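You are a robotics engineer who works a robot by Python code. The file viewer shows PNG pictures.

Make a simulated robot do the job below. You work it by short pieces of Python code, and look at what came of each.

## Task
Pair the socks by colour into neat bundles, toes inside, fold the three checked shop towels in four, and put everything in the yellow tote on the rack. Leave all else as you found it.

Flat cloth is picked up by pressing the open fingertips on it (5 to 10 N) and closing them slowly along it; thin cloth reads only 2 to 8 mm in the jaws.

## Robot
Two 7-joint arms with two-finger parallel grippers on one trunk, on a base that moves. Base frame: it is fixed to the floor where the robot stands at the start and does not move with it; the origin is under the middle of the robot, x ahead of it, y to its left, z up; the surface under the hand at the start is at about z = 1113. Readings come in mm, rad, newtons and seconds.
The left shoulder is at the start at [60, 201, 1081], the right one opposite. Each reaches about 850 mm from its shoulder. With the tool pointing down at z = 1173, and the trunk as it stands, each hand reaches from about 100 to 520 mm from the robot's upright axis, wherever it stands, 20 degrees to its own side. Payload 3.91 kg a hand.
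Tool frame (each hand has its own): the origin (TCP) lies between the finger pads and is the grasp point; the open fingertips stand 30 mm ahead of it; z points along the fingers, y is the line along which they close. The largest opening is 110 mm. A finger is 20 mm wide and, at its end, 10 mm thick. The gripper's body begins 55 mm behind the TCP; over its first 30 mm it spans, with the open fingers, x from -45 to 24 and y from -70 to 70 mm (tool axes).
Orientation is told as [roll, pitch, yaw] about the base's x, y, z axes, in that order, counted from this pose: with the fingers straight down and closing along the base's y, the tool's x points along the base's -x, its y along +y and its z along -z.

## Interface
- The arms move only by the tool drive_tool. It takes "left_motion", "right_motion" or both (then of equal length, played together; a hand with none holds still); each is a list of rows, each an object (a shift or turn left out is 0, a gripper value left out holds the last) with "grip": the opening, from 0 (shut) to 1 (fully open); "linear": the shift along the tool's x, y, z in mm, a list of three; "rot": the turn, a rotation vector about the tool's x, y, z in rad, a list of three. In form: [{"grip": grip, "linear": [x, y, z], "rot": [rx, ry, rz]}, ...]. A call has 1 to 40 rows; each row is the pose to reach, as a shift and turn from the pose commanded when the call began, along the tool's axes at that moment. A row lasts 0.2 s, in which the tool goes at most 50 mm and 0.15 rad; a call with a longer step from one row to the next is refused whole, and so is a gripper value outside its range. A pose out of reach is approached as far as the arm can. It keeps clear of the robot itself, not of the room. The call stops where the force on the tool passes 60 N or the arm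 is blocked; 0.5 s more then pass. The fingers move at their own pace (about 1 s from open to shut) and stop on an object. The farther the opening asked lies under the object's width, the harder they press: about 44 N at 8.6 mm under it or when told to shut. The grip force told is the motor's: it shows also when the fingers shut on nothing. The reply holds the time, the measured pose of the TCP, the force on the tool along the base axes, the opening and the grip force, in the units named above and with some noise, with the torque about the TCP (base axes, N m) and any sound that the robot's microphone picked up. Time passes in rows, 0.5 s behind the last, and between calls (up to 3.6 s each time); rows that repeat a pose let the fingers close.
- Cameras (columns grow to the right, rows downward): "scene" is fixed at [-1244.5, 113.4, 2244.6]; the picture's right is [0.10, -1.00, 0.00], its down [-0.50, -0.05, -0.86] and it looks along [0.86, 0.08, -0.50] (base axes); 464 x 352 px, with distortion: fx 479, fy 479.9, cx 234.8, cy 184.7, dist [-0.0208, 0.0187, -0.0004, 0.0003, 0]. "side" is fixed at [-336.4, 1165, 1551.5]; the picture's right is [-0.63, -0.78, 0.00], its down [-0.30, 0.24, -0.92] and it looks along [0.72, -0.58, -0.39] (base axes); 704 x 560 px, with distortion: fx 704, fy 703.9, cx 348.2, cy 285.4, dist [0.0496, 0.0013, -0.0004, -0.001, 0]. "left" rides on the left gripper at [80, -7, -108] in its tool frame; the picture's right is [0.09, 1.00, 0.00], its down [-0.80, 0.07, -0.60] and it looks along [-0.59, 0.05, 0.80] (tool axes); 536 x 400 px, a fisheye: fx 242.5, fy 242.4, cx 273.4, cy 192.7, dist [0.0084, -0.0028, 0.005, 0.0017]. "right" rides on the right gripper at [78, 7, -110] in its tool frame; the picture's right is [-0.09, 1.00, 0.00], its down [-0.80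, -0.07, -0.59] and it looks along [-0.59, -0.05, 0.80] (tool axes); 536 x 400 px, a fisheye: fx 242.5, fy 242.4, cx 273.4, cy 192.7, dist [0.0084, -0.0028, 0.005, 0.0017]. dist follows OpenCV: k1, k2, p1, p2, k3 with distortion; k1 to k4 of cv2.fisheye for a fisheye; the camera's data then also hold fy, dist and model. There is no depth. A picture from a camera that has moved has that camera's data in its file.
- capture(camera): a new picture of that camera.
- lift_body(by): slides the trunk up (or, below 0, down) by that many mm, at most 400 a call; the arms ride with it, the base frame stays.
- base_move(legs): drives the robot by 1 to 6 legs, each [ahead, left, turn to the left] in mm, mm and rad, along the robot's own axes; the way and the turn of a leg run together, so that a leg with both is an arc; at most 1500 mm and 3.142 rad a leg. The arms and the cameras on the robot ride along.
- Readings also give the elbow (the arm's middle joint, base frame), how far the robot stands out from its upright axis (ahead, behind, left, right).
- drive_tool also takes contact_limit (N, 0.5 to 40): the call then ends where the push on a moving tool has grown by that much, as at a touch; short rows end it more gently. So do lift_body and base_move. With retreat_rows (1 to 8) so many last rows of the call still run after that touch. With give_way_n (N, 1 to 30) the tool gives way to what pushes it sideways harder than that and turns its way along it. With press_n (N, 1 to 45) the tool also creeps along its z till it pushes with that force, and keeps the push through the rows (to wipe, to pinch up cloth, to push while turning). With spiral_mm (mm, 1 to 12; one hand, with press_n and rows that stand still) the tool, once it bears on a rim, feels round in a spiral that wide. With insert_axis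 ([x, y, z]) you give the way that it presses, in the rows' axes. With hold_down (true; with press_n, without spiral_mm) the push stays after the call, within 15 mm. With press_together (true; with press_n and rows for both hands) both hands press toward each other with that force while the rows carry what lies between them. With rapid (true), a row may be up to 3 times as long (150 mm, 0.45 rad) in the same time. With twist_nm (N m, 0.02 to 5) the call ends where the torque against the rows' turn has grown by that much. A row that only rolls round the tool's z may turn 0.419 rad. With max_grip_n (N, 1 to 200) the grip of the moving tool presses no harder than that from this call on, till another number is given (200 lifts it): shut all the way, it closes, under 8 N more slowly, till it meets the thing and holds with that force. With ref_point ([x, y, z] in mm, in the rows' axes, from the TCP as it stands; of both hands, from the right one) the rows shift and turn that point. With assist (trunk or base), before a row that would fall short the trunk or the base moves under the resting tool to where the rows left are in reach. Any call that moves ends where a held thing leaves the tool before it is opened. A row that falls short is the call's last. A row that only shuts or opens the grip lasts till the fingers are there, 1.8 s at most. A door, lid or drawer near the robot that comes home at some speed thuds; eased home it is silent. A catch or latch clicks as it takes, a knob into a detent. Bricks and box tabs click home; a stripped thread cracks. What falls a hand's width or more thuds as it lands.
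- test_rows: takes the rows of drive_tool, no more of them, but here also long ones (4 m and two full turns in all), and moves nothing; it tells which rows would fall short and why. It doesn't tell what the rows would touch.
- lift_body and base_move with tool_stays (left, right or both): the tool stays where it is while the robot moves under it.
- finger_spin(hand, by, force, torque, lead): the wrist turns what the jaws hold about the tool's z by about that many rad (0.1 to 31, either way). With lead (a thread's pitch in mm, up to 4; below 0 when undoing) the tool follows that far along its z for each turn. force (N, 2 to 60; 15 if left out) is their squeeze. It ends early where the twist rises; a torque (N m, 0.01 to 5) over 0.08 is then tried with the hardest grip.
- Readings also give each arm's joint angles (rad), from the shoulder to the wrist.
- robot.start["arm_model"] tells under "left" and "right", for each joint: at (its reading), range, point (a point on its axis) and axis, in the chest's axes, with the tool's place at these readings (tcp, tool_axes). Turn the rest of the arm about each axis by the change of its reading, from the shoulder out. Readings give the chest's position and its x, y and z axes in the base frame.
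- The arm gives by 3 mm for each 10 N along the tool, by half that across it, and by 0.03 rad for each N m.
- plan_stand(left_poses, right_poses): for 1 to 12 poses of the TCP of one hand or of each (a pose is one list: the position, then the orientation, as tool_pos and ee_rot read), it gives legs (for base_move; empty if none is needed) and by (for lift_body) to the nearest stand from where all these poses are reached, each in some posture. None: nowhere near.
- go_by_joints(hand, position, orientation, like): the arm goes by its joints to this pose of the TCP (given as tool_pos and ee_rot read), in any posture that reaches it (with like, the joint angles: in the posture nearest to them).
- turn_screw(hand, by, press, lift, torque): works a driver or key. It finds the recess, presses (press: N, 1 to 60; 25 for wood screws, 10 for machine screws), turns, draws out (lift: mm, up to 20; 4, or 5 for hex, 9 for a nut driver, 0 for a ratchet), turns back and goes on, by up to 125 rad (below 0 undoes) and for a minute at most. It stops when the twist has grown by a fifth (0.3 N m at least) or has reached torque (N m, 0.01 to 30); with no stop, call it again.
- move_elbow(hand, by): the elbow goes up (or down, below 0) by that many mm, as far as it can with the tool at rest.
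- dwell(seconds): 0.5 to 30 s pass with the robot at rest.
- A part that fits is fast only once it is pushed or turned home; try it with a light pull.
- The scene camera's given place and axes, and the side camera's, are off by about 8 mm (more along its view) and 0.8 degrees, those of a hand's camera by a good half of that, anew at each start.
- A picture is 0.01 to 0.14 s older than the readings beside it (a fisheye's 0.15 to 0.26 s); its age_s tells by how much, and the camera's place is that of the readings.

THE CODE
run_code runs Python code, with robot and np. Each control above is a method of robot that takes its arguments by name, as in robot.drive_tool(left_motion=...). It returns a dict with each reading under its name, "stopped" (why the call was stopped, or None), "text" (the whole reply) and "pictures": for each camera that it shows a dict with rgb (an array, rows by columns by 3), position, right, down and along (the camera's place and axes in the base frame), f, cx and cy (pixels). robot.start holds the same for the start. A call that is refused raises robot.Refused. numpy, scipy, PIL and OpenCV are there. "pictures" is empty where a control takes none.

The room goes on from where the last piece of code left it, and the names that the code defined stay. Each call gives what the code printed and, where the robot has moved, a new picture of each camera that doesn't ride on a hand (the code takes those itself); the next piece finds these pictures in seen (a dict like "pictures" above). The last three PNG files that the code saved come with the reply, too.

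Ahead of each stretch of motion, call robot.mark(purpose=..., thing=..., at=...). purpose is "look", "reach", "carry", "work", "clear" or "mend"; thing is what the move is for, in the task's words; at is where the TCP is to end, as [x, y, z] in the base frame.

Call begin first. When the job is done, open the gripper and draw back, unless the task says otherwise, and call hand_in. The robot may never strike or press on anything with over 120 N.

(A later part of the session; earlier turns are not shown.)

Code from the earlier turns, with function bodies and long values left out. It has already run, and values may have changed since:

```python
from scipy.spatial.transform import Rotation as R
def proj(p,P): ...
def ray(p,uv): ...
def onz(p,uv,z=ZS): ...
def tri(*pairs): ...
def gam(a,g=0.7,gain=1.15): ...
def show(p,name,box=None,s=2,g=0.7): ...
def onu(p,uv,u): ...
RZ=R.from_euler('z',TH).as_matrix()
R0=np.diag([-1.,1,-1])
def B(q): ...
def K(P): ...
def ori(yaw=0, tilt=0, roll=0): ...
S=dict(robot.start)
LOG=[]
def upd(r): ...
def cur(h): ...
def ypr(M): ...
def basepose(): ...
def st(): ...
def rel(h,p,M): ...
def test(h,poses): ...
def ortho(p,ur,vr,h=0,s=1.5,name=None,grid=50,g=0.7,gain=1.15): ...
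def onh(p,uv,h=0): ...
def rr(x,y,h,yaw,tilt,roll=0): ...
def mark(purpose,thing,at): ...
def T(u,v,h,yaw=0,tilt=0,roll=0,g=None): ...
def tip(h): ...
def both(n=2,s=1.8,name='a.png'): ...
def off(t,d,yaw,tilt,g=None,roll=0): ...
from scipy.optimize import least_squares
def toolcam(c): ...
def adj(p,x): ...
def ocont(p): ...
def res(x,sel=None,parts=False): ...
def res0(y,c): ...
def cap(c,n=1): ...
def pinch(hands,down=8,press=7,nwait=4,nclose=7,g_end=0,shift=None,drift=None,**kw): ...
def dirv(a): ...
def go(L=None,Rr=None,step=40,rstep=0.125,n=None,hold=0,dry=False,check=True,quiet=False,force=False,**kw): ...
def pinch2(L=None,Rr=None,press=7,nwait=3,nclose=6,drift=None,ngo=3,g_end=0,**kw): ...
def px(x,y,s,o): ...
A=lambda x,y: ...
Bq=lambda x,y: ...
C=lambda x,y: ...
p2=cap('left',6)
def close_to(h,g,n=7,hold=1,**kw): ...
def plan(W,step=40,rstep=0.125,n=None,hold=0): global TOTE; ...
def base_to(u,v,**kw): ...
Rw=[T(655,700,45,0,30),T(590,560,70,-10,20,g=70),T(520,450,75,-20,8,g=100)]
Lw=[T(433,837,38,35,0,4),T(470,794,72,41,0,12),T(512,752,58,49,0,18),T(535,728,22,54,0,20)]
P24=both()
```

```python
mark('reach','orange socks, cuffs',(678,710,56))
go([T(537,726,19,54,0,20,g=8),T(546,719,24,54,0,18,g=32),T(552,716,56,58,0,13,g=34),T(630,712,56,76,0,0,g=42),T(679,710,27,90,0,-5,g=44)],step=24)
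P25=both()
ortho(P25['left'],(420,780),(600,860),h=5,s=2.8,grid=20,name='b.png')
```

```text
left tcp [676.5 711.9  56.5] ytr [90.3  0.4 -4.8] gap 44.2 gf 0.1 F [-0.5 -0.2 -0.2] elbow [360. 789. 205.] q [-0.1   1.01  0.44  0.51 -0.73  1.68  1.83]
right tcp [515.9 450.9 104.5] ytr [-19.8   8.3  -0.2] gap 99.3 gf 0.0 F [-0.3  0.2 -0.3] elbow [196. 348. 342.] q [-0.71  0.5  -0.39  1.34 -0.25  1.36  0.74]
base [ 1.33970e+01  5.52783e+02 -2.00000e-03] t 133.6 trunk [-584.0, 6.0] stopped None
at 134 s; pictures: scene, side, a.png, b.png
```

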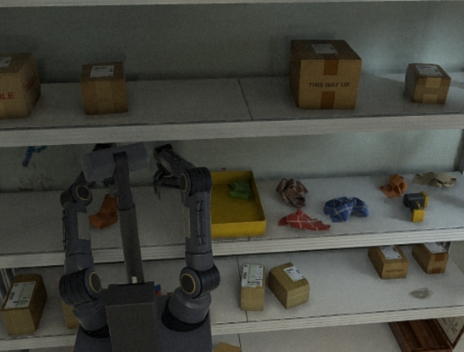

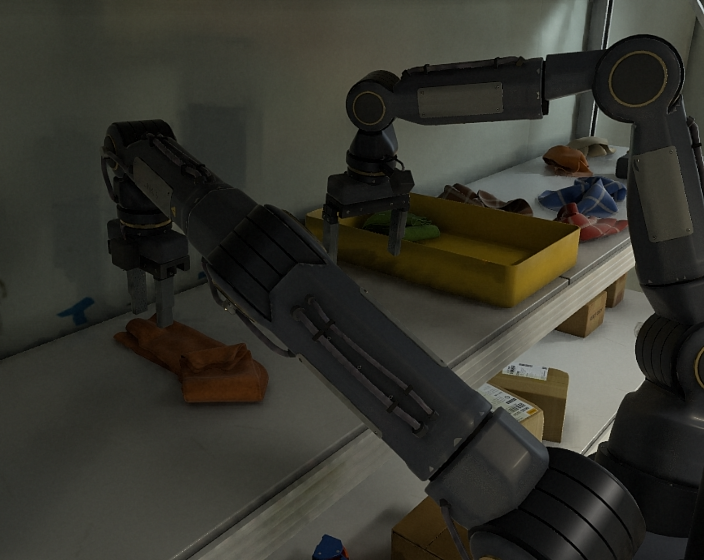

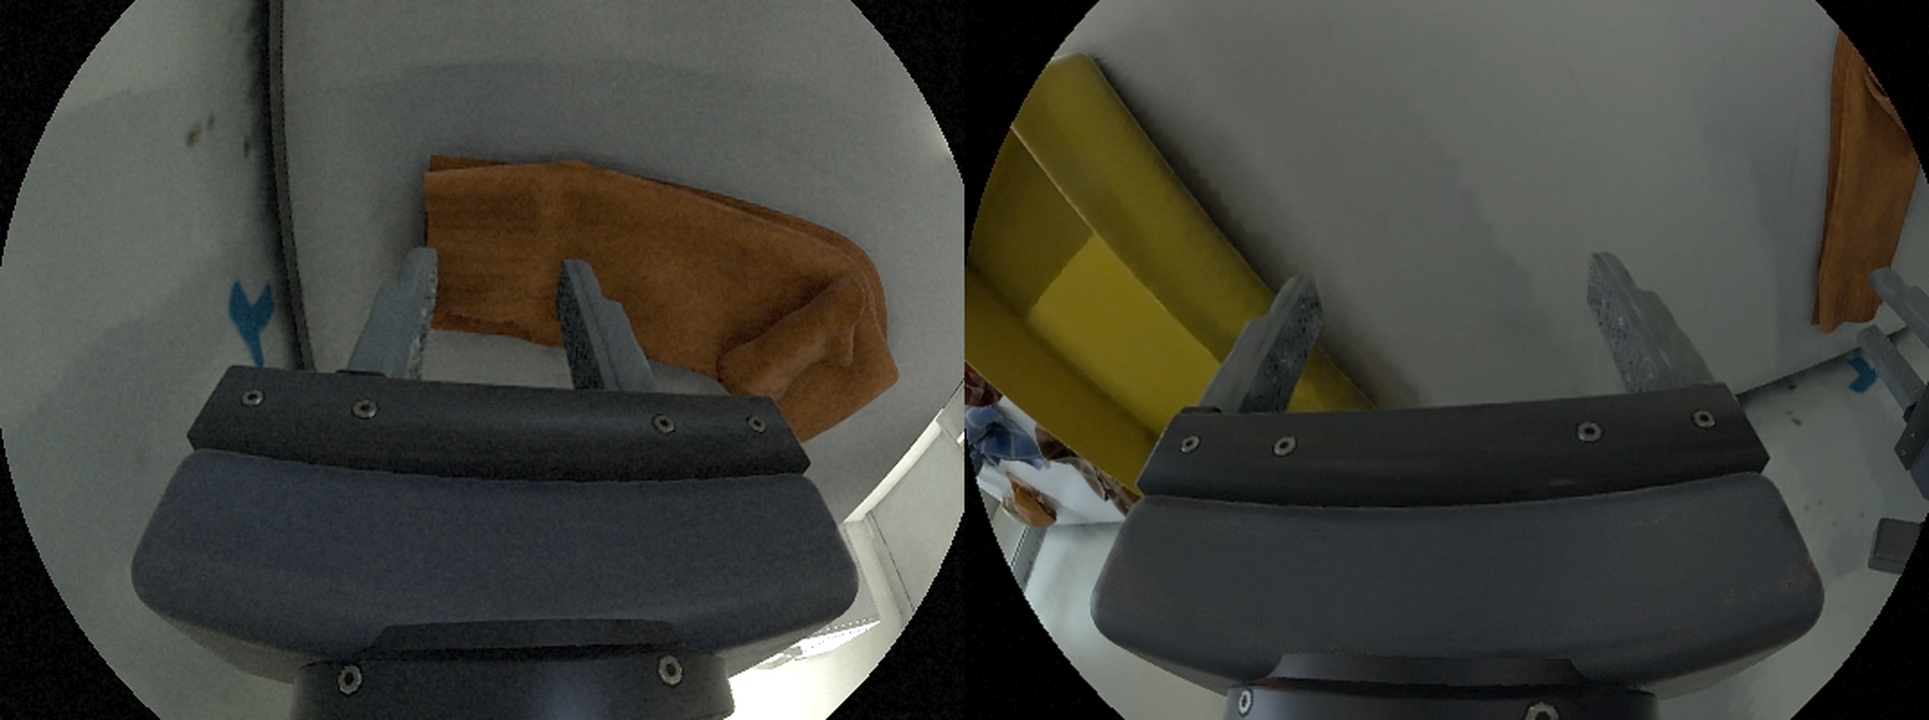

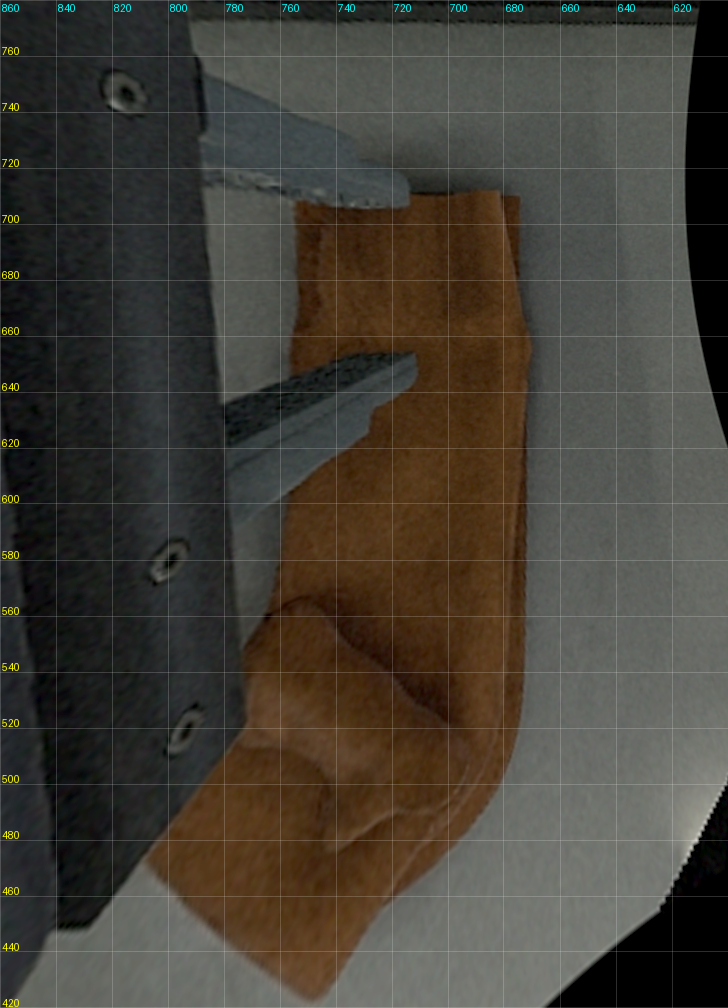

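```python
r=pinch2(T(679.5,714,6,90,0,0.8),press=8,nclose=7,drift={'left':[-16,0]})
P26=both()
```

```text
left tcp [664.6 714.   34.1] ytr [89.9 -0.3  0.6] gap 7.3 gf 23.9 F [ 0.7 -0.7  8.2] elbow [365. 792. 196.] q [-0.08  1.03  0.43  0.52 -0.7   1.72  1.82]
right tcp [515.6 450.7 104.5] ytr [-19.8   8.3  -0.2] gap 99.3 gf 0.2 F [-0.2  0.  -0.3] elbow [196. 349. 342.] q [-0.71  0.5  -0.39  1.34 -0.24  1.36  0.74]
base [ 1.33970e+01  5.52783e+02 -2.00000e-03] t 137.5 trunk [-584.0, 6.0] stopped None
tips {'left_motion': array([664.3, 713.8,   4.1])}
at 138 s; pictures: scene, side, a.png
```

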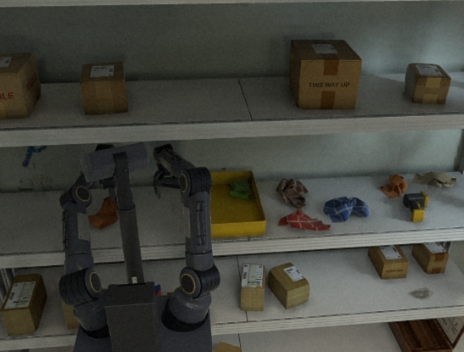

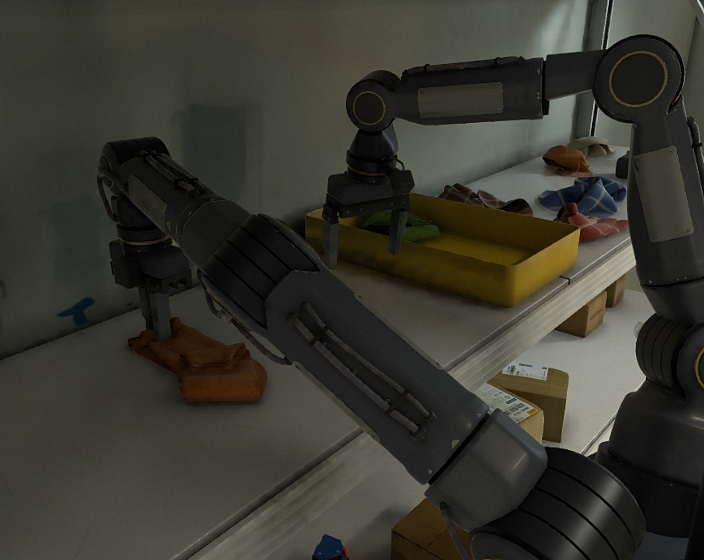

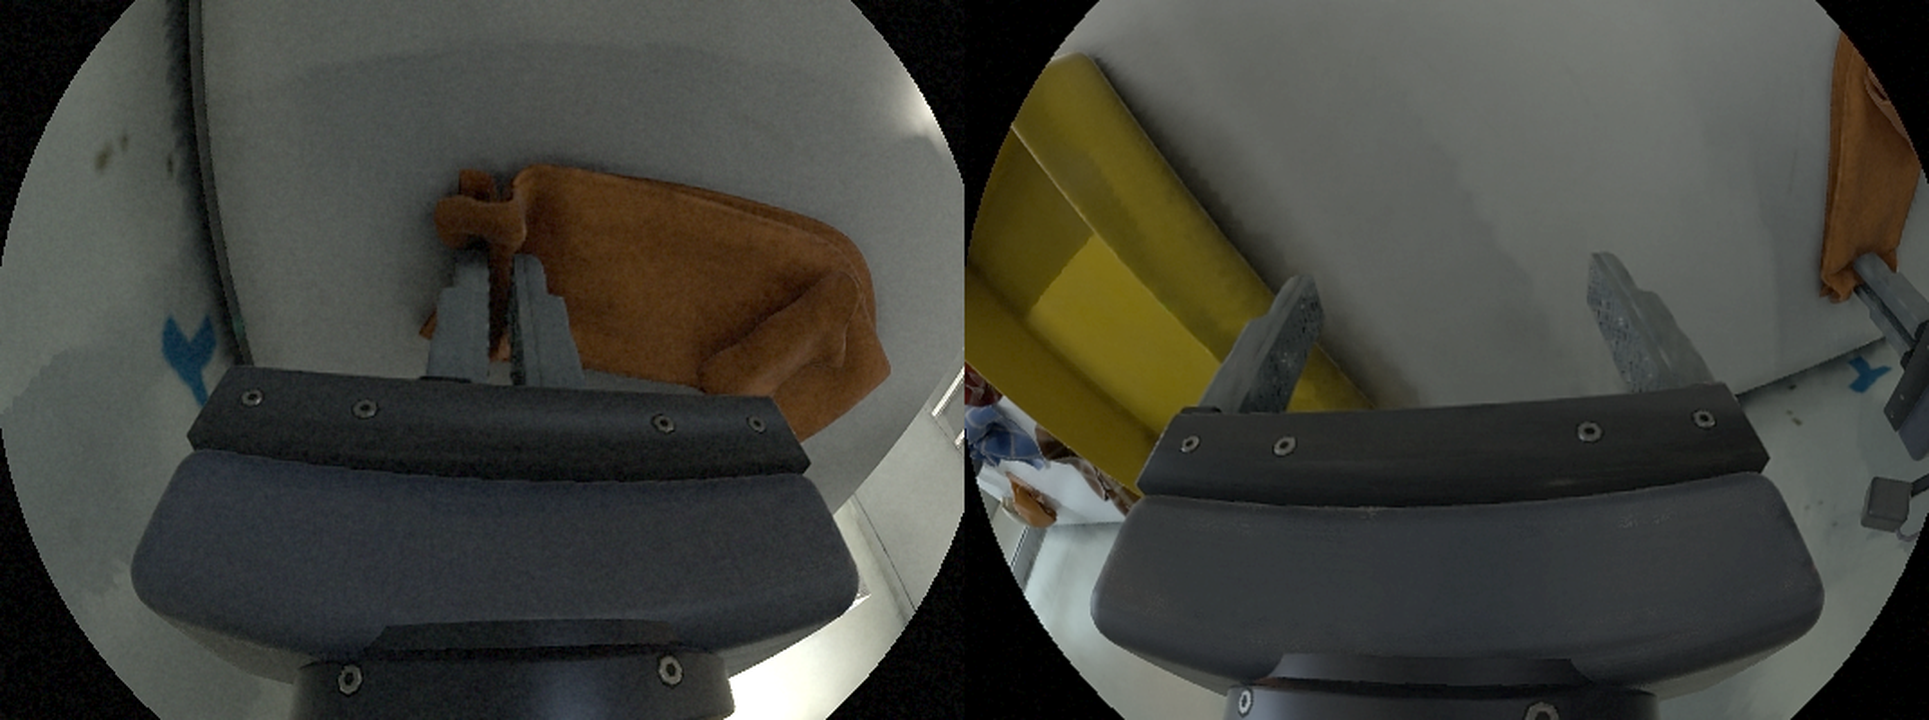

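```python
Lw=[T(648,714,45,87,0,-8),T(602,721,82,76,0,-25),T(556,735,72,63,0,-42),T(519,750,40,56,0,-54)]
mark('work','orange socks, fold the cuffs over',Lw[-1][0])
go(Lw,step=20,quiet=True)
P27=both(name='b.png')
go([T(515,753,42,55,0,-55,g=24),T(500,763,46,55,0,-54,g=28)],step=10,n=5)
p=cap('left',6); show(p,'a.png',(190,20,400,200),s=5.5,g=0.55)
```

```text
left tcp [480.  777.1  63. ] ytr [ 54.9   0.1 -54.3] gap 27.8 gf 0.0 F [-0.1 -0.7 -0.6] elbow [ 75. 865. 346.] q [ 1.66 -0.01  1.44  2.08  0.87  0.53 -0.05]
right tcp [515.8 451.5 104.5] ytr [-19.8   8.3  -0.2] gap 99.3 gf 0.0 F [ 0.   0.1 -0.3] elbow [197. 349. 342.] q [-0.71  0.5  -0.39  1.34 -0.24  1.35  0.74]
base [ 1.33970e+01  5.52783e+02 -2.00000e-03] t 143.2 trunk [-584.0, 6.0] stopped None
at 143 s; pictures: scene, side, b.png, a.png
```

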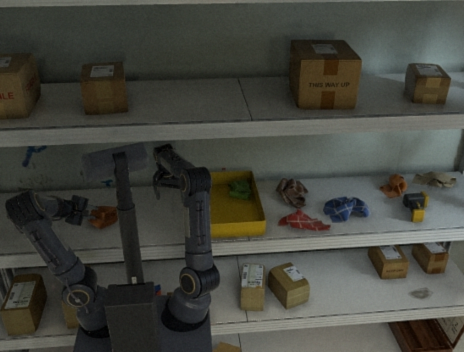

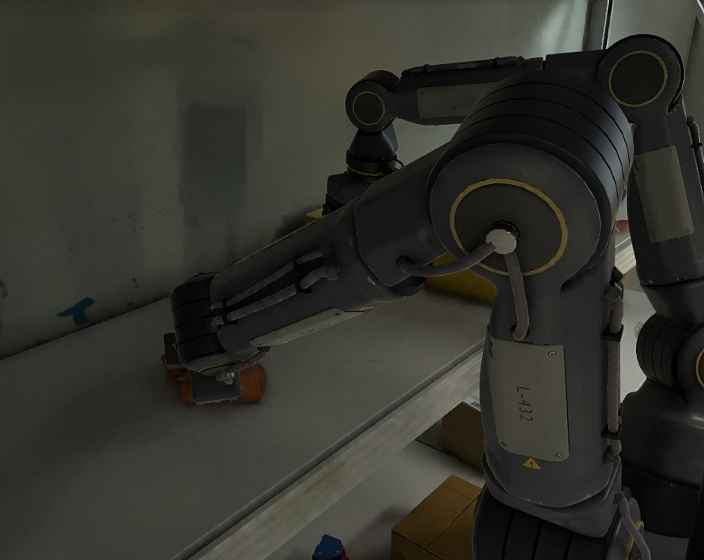

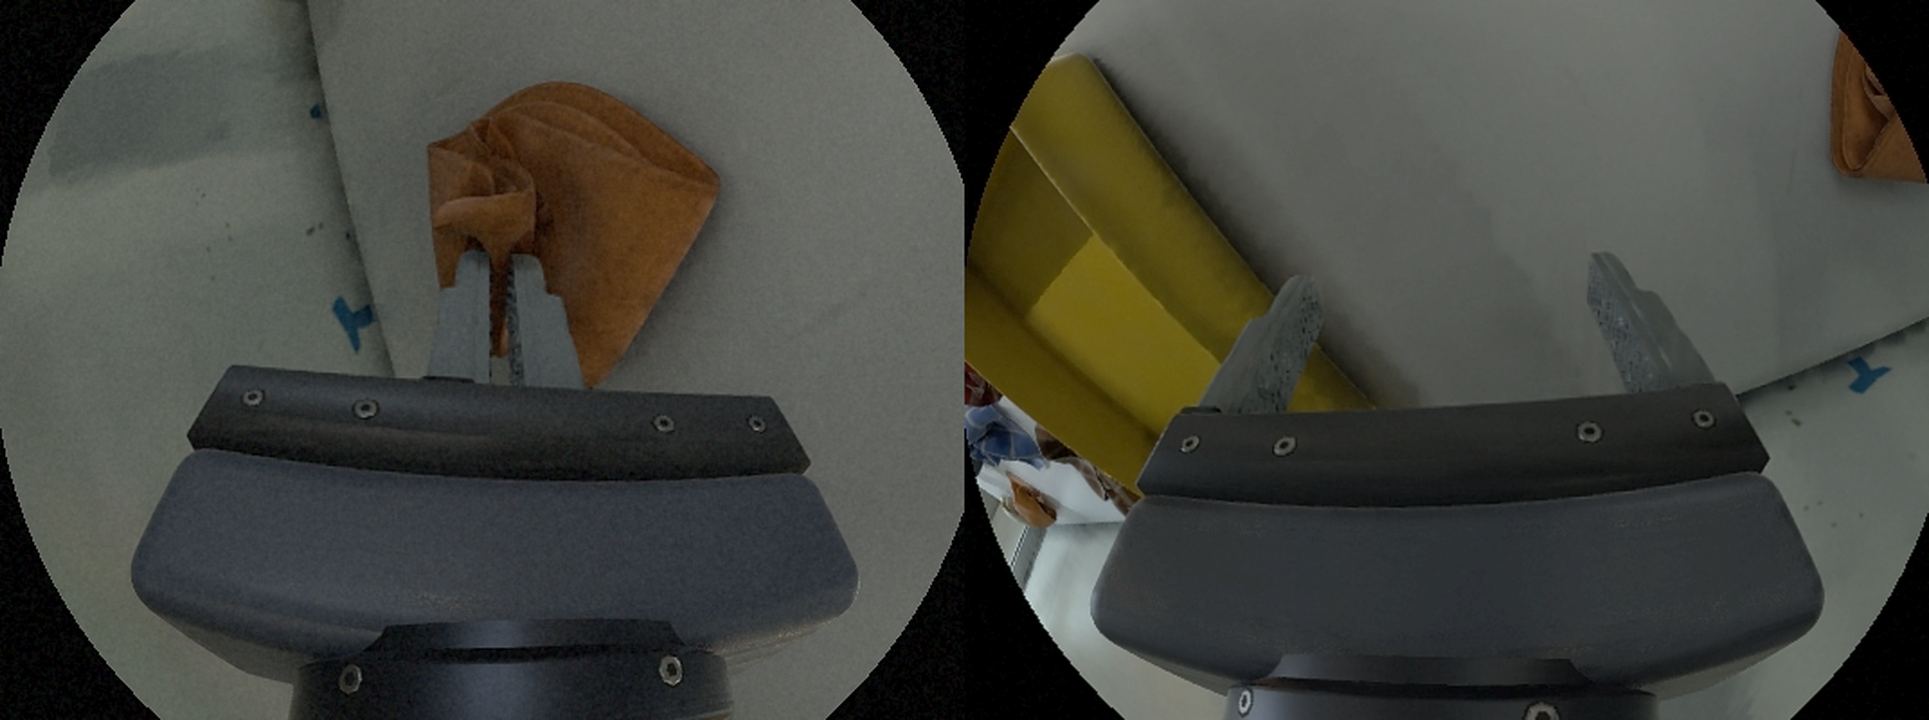

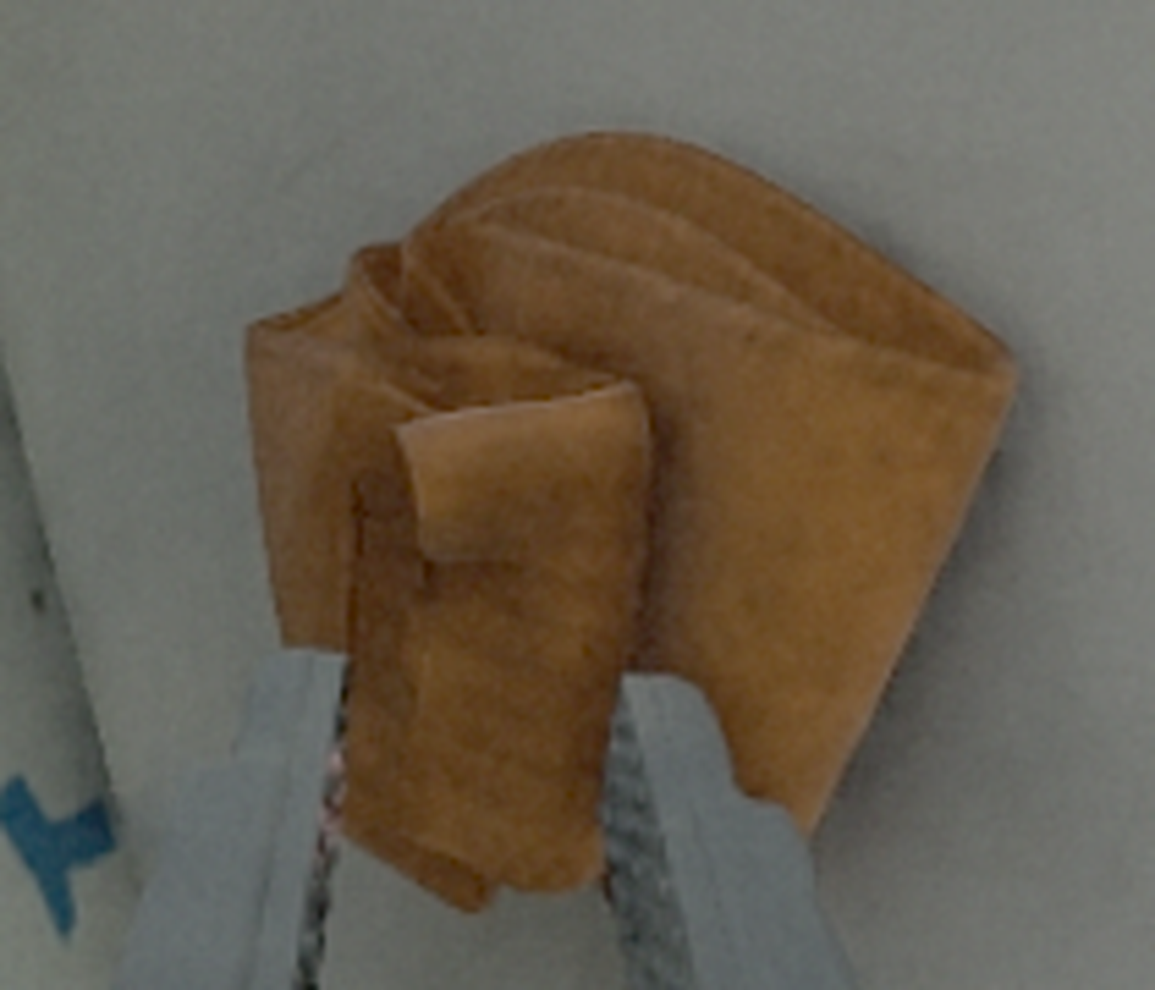

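```python
mark('work','orange socks, smooth the cuffs',(420,820,100))
go([T(493,768,48,55,0,-32,g=38),T(484,774,44,55,0,-10,g=44),T(462,789,42,55,0,-6),T(438,806,45,55,0,-6),T(420,820,70,55,0,-4)],step=12)
p=cap('left',6); show(p,'a.png',(110,20,350,220),s=5,g=0.55)
s2=cap('side',4); show(s2,'b.png',(130,300,310,440),s=6,g=0.55)
ortho(p,(380,620),(640,860),h=15,s=3.5,grid=20,name='c.png',g=0.55)
```

```text
left tcp [417.5 820.7 100.4] ytr [55.2  0.2 -4. ] gap 43.7 gf 0.0 F [ 0.  -0.3 -0.2] elbow [117. 715. 359.] q [ 1.84 -0.48  1.46  1.67  0.21  1.36  0.57]
right tcp [515.9 450.9 104.4] ytr [-19.8   8.3  -0.2] gap 99.3 gf 0.0 F [-0.1  0.1 -0.2] elbow [197. 349. 341.] q [-0.71  0.5  -0.39  1.33 -0.24  1.36  0.74]
base [ 1.33970e+01  5.52783e+02 -2.00000e-03] t 147.1 trunk [-584.0, 6.0] stopped None
at 147 s; pictures: scene, side, a.png, b.png, c.png
```

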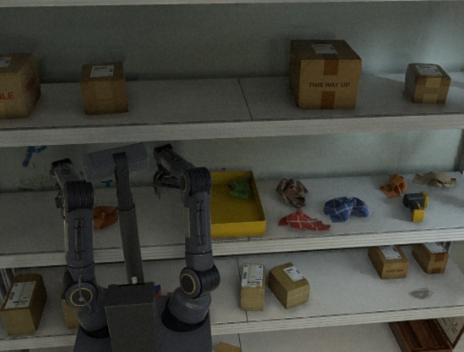

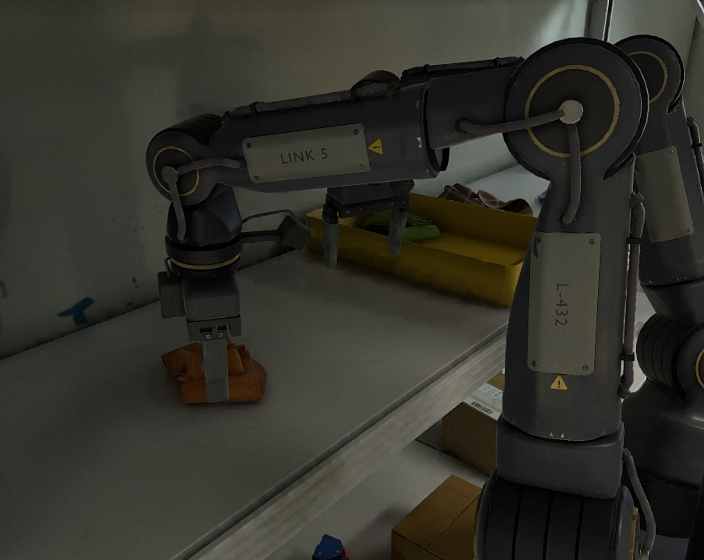

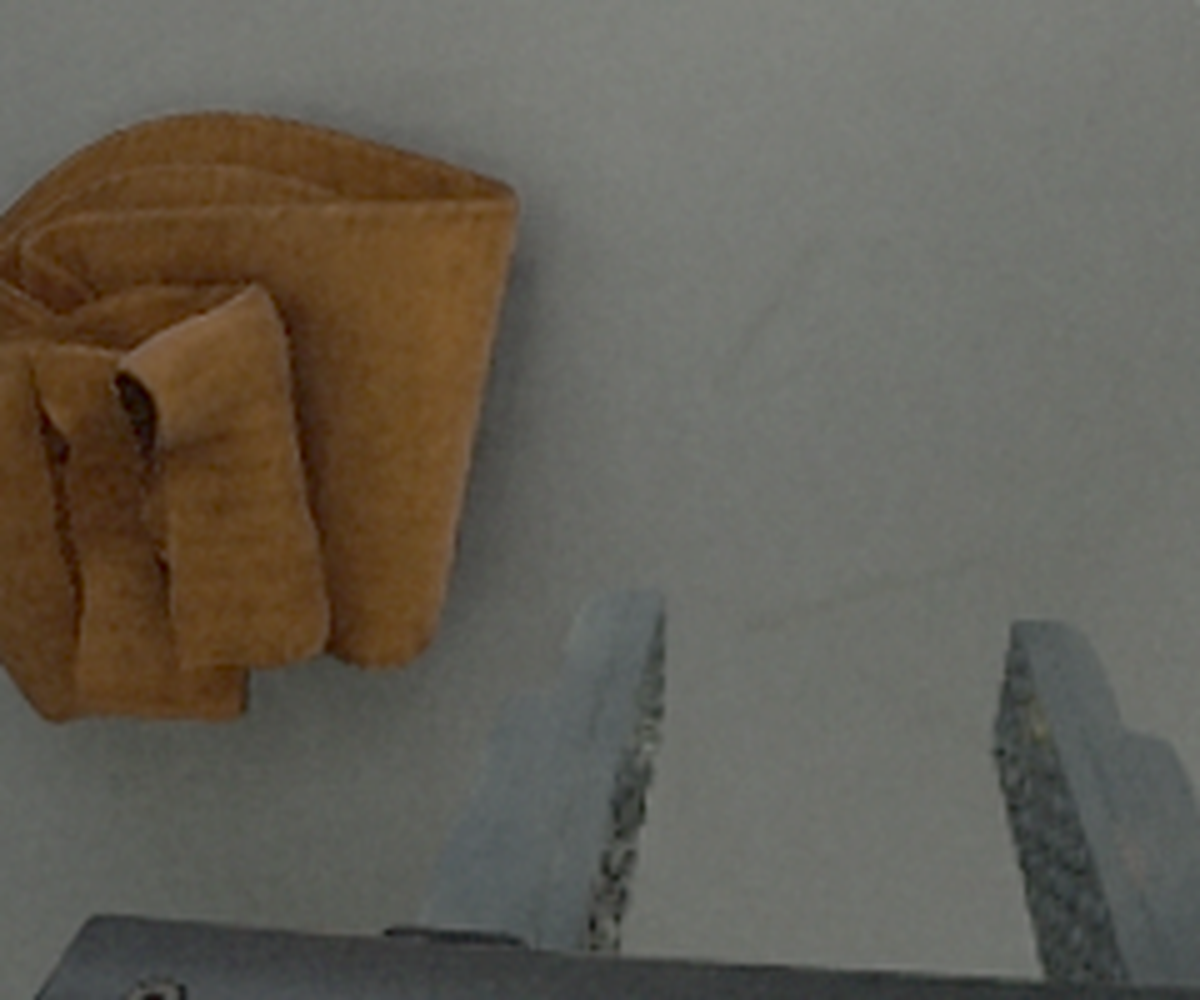

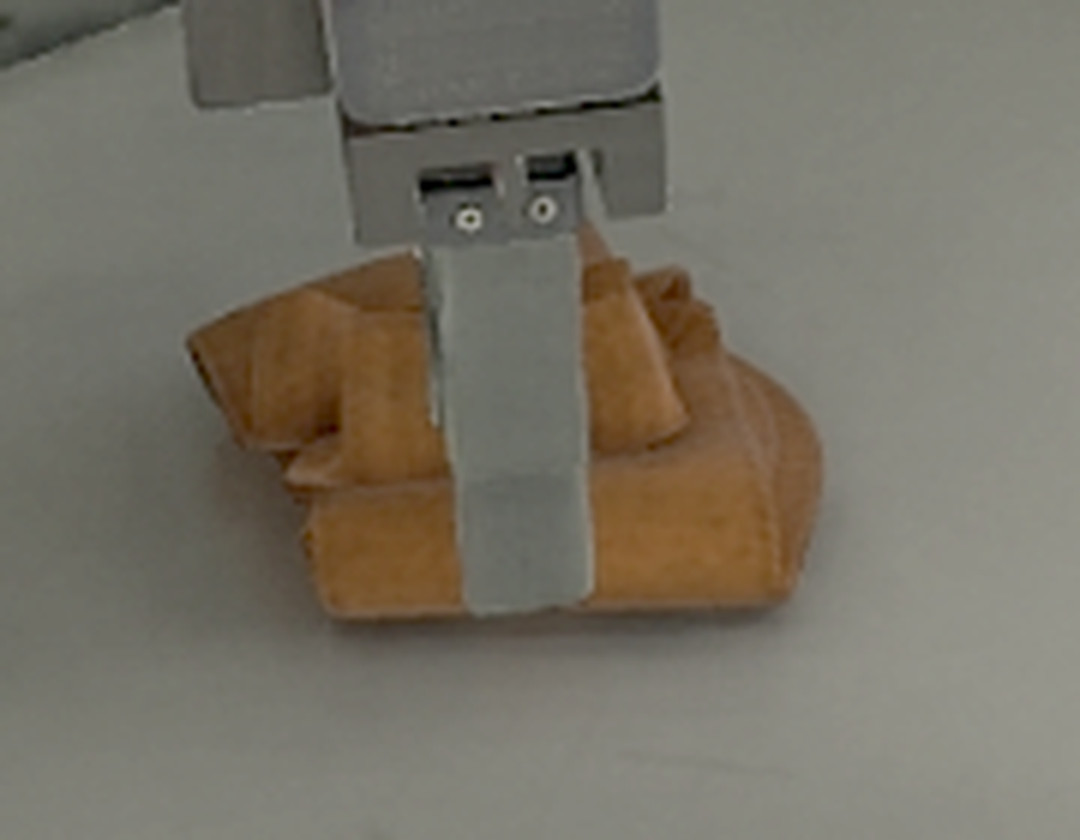

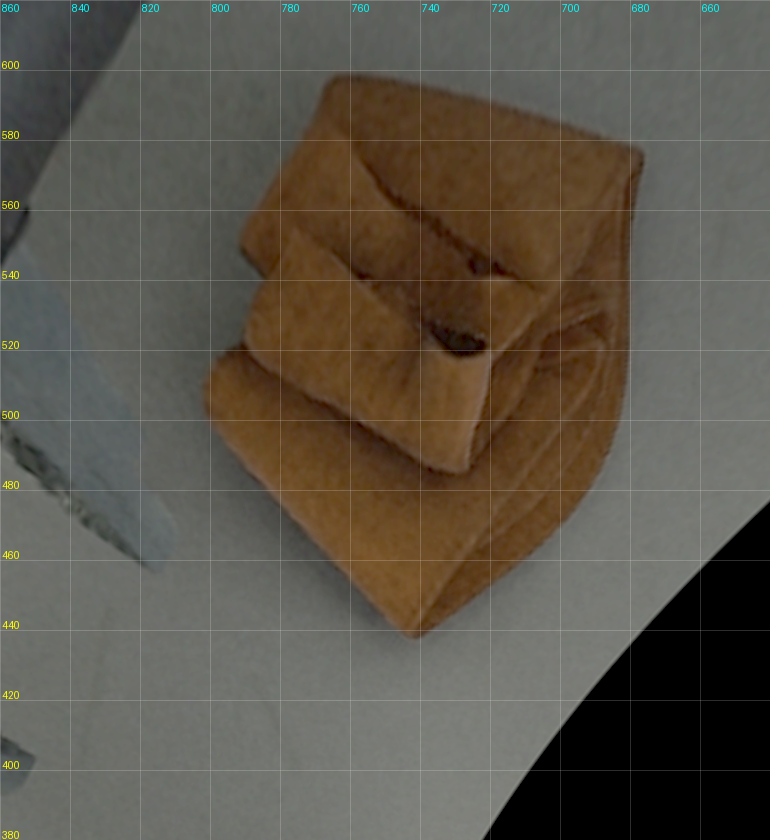

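```python
pA=p
mark('mend','orange socks, smooth the cuffs',(556,716,95))
go([T(480,775,76,55,0,-2,g=15),T(556,716,66,55,0,0,g=0)],step=30)
p2=cap('left',6); show(p2,'a.png',(200,20,420,220),s=5.5,g=0.55)
show(pA,'b.png',(70,20,230,180),s=6,g=0.55)
s2=cap('side',4); show(s2,'c.png',(130,300,310,440),s=6,g=0.55)
```

```text
NOT RUN: left hand would fall short: row 8, 9 (row 8: joint 1 at its end (1 is at the shoulder); short by 6.0 mm and 0.0 rad; another posture of the arm reaches the last pose; with assist the robot looks for a place from which the rows are in reach)
Traceback (most recent call last):
  File "code51", line 4, in <module>
    go([T(480,775,76,55,0,-2,g=15),T(556,716,66,55,0,0,g=0)],step=30)
    ~~^^^^^^^^^^^^^^^^^^^^^^^^^^^^^^^^^^^^^^^^^^^^^^^^^^^^^^^^^^^^^^^
  File "code20", line 57, in go
    if 'every row is in reach' not in t or 'short' in t: print('NOT RUN:',t); raise RuntimeError('reach')
                                                                              ^^^^^^^^^^^^^^^^^^^^^^^^^^^
RuntimeError: reach
at 147 s; pictures: scene, side
```

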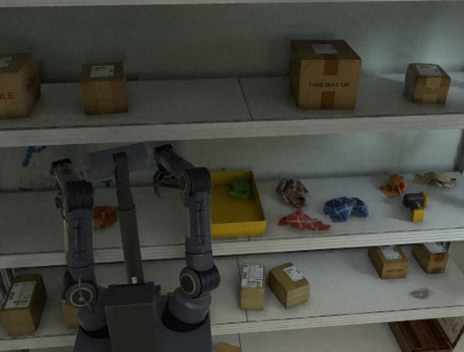

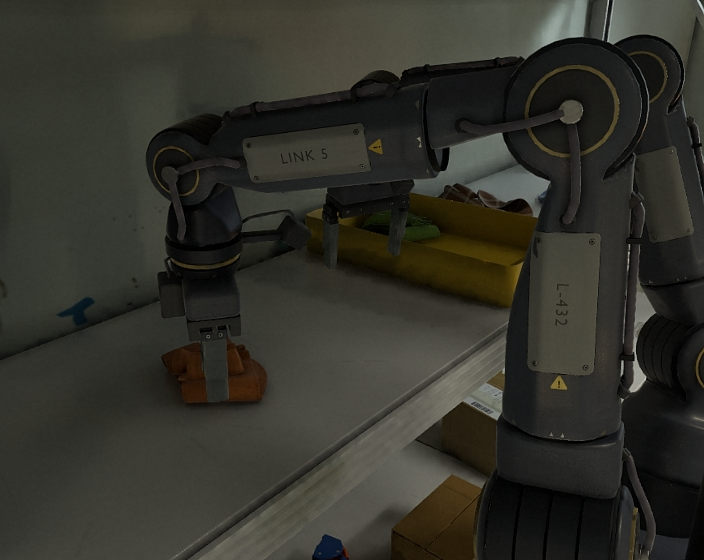

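```python
AM=robot.start['arm_model']
def fk(h,q):
    m=AM[h]; Rm=np.eye(3); t=np.zeros(3); pts=[]
    for i in range(7):
        a=np.array(m['axis'][i]); a=a/np.linalg.norm(a); c=np.array(m['point'][i])
        pts.append(Rm@c+t)
        Ri=R.from_rotvec(a*(q[i]-m['at'][i])).as_matrix()
        t=Rm@(c-Ri@c)+t; Rm=Rm@Ri
    C=np.array(S['chest axes']).T; o=np.array(S['chest position'])
    tcp=K(o+C@(Rm@np.array(m['tcp'])+t)); M=RZ.T@C@Rm@np.array(m['tool_axes']).T
    return tcp,M,K(o+np.array(pts)@C.T)
def ik(h,p,M,like):
    rg=np.array(AM[h]['range'])
    def f(q):
        a,b,_=fk(h,q); return np.r_[a-p,200*R.from_matrix(b@M.T).as_rotvec(),1.0*(q-np.array(like))]
    s=least_squares(f,np.clip(like,rg[:,0]+.02,rg[:,1]-.02),bounds=(rg[:,0]+.01,rg[:,1]-.01)); return s.x,np.linalg.norm(s.fun[:6])
def jpath(h,q1):
    q0=np.array(S[h+'_joint angles'])
    for s in np.linspace(0,1,7):
        a,M,P=fk(h,q0+(q1-q0)*s); print(np.round(a+30*M[:,2]),ypr(M),'wrist',np.round(P[5]),'elbow',np.round(P[3]))
def goj(h,w,like):
    p,M,_=w; e=R.from_matrix(RZ@M@R0).as_euler('xyz')
    r=upd(robot.go_by_joints(hand=h,position=[float(x) for x in B(p)],orientation=[float(x) for x in e],like=[float(x) for x in like])); LOG.append(r['text']); st(); return r
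w=T(556,716,68,55,0,0)
q,e=ik('left',w[0],w[1],[0.0,0.6,0.3,1.1,-0.5,1.68,1.4]); print(np.round(q,2),e); jpath('left',q)
```

```text
[-0.07  0.61  0.35  1.09 -0.52  1.61  1.35] 0.00044968198220478935
[418. 819.  71.] [55.2  0.2 -3.9] wrist [404. 828. 305.] elbow [118. 714. 359.]
[421. 825. 134.] [ 55.5   2.1 -12.5] wrist [374. 847. 363.] elbow [ 72. 770. 364.]
[430. 837. 164.] [ 56.2   0.1 -18. ] wrist [369. 877. 387.] elbow [ 62. 833. 355.]
[454. 841. 162.] [ 56.4  -3.9 -19.2] wrist [398. 896. 383.] elbow [ 90. 884. 338.]
[490. 824. 137.] [ 56.4  -6.9 -15.5] wrist [453. 881. 362.] elbow [145. 907. 320.]
[528. 780. 102.] [56.2 -6.3 -8.4] wrist [514. 820. 333.] elbow [211. 891. 304.]
[556. 716.  68.] [55. -0.  0.] wrist [556. 716. 303.] elbow [268. 836. 292.]
at 147 s; pictures: none, as the robot has not moved
```

```python
for like in ([0.3,0.7,1.0,1.1,-0.8,1.7,1.6],[0.8,0.8,1.7,1.1,-1.0,1.7,1.7],[1.4,-0.5,1.8,1.1,0.3,1.6,0.9],[1.8,-0.7,1.9,1.1,0.4,1.6,0.8]):
    q,e=ik('left',w[0],w[1],like); print(np.round(q,2),round(e,3)); jpath('left',q)
```

```text
[ 0.21  0.74  0.96  1.09 -0.88  1.76  1.54] 0.001
[418. 819.  71.] [55.2  0.2 -3.9] wrist [404. 828. 305.] elbow [118. 714. 359.]
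[417. 819. 126.] [53.6  1.6 -9.3] wrist [383. 837. 358.] elbow [ 76. 778. 364.]
[424. 828. 156.] [ 53.3   0.9 -12.9] wrist [380. 857. 385.] elbow [ 70. 846. 351.]
[446. 833. 159.] [ 53.5  -1.3 -14. ] wrist [404. 871. 387.] elbow [ 99. 903. 328.]
[483. 820. 141.] [ 54.1  -3.4 -11.9] wrist [452. 859. 371.] elbow [157. 934. 300.]
[523. 781. 109.] [54.7 -3.6 -6.8] wrist [509. 809. 342.] elbow [230. 928. 271.]
[556. 716.  68.] [55. -0. -0.] wrist [556. 716. 303.] elbow [300. 884. 244.]
[ 0.32  0.93  1.4   1.09 -1.2   1.95  1.66] 0.005
[418. 819.  71.] [55.2  0.2 -3.9] wrist [404. 828. 305.] elbow [118. 714. 359.]
[411. 815. 123.] [51.3  0.7 -7. ] wrist [387. 830. 356.] elbow [ 78. 788. 363.]
[416. 823. 152.] [49.5  0.9 -9.3] wrist [384. 845. 384.] elbow [ 76. 866. 345.]
[438. 830. 159.] [ 49.4   0.2 -10.3] wrist [406. 857. 390.] elbow [112. 929. 313.]
[477. 820. 144.] [50.5 -1.  -9.4] wrist [450. 847. 376.] elbow [178. 961. 273.]
[521. 783. 112.] [52.6 -1.7 -5.9] wrist [507. 803. 346.] elbow [259. 952. 229.]
[556. 716.  68.] [55. -0. -0.] wrist [556. 716. 303.] elbow [334. 902. 186.]
[ 2.24 -1.01  1.57  1.15  0.72  1.64  0.6 ] 8.311
[418. 819.  71.] [55.2  0.2 -3.9] wrist [404. 828. 305.] elbow [118. 714. 359.]
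[440. 808.  86.] [57.   1.5 -4.2] wrist [422. 813. 320.] elbow [137. 689. 353.]
[462. 794.  95.] [58.   2.5 -4.3] wrist [442. 794. 329.] elbow [158. 666. 343.]
[485. 776.  99.] [58.2  3.1 -4. ] wrist [465. 775. 333.] elbow [181. 646. 329.]
[509. 757.  96.] [57.7  3.1 -3.4] wrist [490. 753. 330.] elbow [205. 628. 313.]
[531. 736.  85.] [56.6  2.6 -2.4] wrist [517. 732. 320.] elbow [229. 614. 293.]
[551. 714.  67.] [55.   1.4 -1. ] wrist [545. 712. 302.] elbow [254. 603. 271.]
[ 2.24 -1.01  1.57  1.15  0.72  1.64  0.6 ] 8.311
[418. 819.  71.] [55.2  0.2 -3.9] wrist [404. 828. 305.] elbow [118. 714. 359.]
[439. 808.  86.] [57.   1.5 -4.2] wrist [422. 813. 320.] elbow [137. 689. 353.]
[462. 794.  95.] [58.   2.5 -4.3] wrist [442. 794. 329.] elbow [158. 666. 343.]
[485. 776.  99.] [58.2  3.1 -4. ] wrist [465. 775. 333.] elbow [181. 646. 329.]
[509. 757.  96.] [57.7  3.1 -3.4] wrist [490. 753. 330.] elbow [205. 628. 313.]
[531. 736.  85.] [56.6  2.6 -2.4] wrist [517. 732. 320.] elbow [229. 614. 293.]
[551. 714.  67.] [55.   1.4 -1. ] wrist [545. 712. 302.] elbow [254. 603. 271.]
at 147 s; pictures: none, as the robot has not moved
```

```python
w=T(560,713,56,55,0,0)
q,e=ik('left',w[0],w[1],[-0.1,0.6,0.2,1.1,-0.45,1.6,1.3]); print(np.round(q,2),e); jpath('left',q)
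goj('left',w,q)
p2=cap('left',6); show(p2,'a.png',(200,20,420,220),s=5.5,g=0.55)
show(pA,'b.png',(70,20,230,180),s=6,g=0.55)
s2=cap('side',4); show(s2,'c.png',(130,300,310,440),s=6,g=0.55)
```

```text
[-0.14  0.61  0.22  1.11 -0.45  1.56  1.32] 0.00039322012826317233
[418. 819.  71.] [55.2  0.2 -3.9] wrist [404. 828. 305.] elbow [118. 714. 359.]
[422. 827. 135.] [ 56.    2.1 -13.4] wrist [372. 851. 363.] elbow [ 71. 770. 364.]
[432. 841. 163.] [ 56.9  -0.5 -19.4] wrist [368. 885. 384.] elbow [ 61. 834. 354.]
[458. 844. 157.] [ 57.1  -5.  -20.4] wrist [400. 905. 376.] elbow [ 91. 884. 338.]
[496. 824. 128.] [ 56.9  -8.2 -16.4] wrist [458. 887. 351.] elbow [148. 904. 320.]
[533. 778.  90.] [56.5 -7.1 -8.7] wrist [520. 822. 320.] elbow [214. 884. 306.]
[560. 713.  56.] [55. -0.  0.] wrist [560. 713. 291.] elbow [268. 823. 296.]
left tcp [559.4 713.3  86. ] ytr [55.2  0.1 -0. ] gap 43.7 gf 0.1 F [-0.3  0.3 -0.3] elbow [265. 825. 297.] q [-0.13  0.6   0.23  1.12 -0.46  1.56  1.33]
right tcp [515.7 451.  104.5] ytr [-19.8   8.3  -0.2] gap 99.3 gf 0.0 F [ 0.   0.1 -0.3] elbow [196. 349. 342.] q [-0.71  0.5  -0.39  1.34 -0.24  1.36  0.74]
base [ 1.33970e+01  5.52783e+02 -2.00000e-03] t 151.2 trunk [-584.0, 6.0] stopped None
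at 151 s; pictures: scene, side, a.png, b.png, c.png
```

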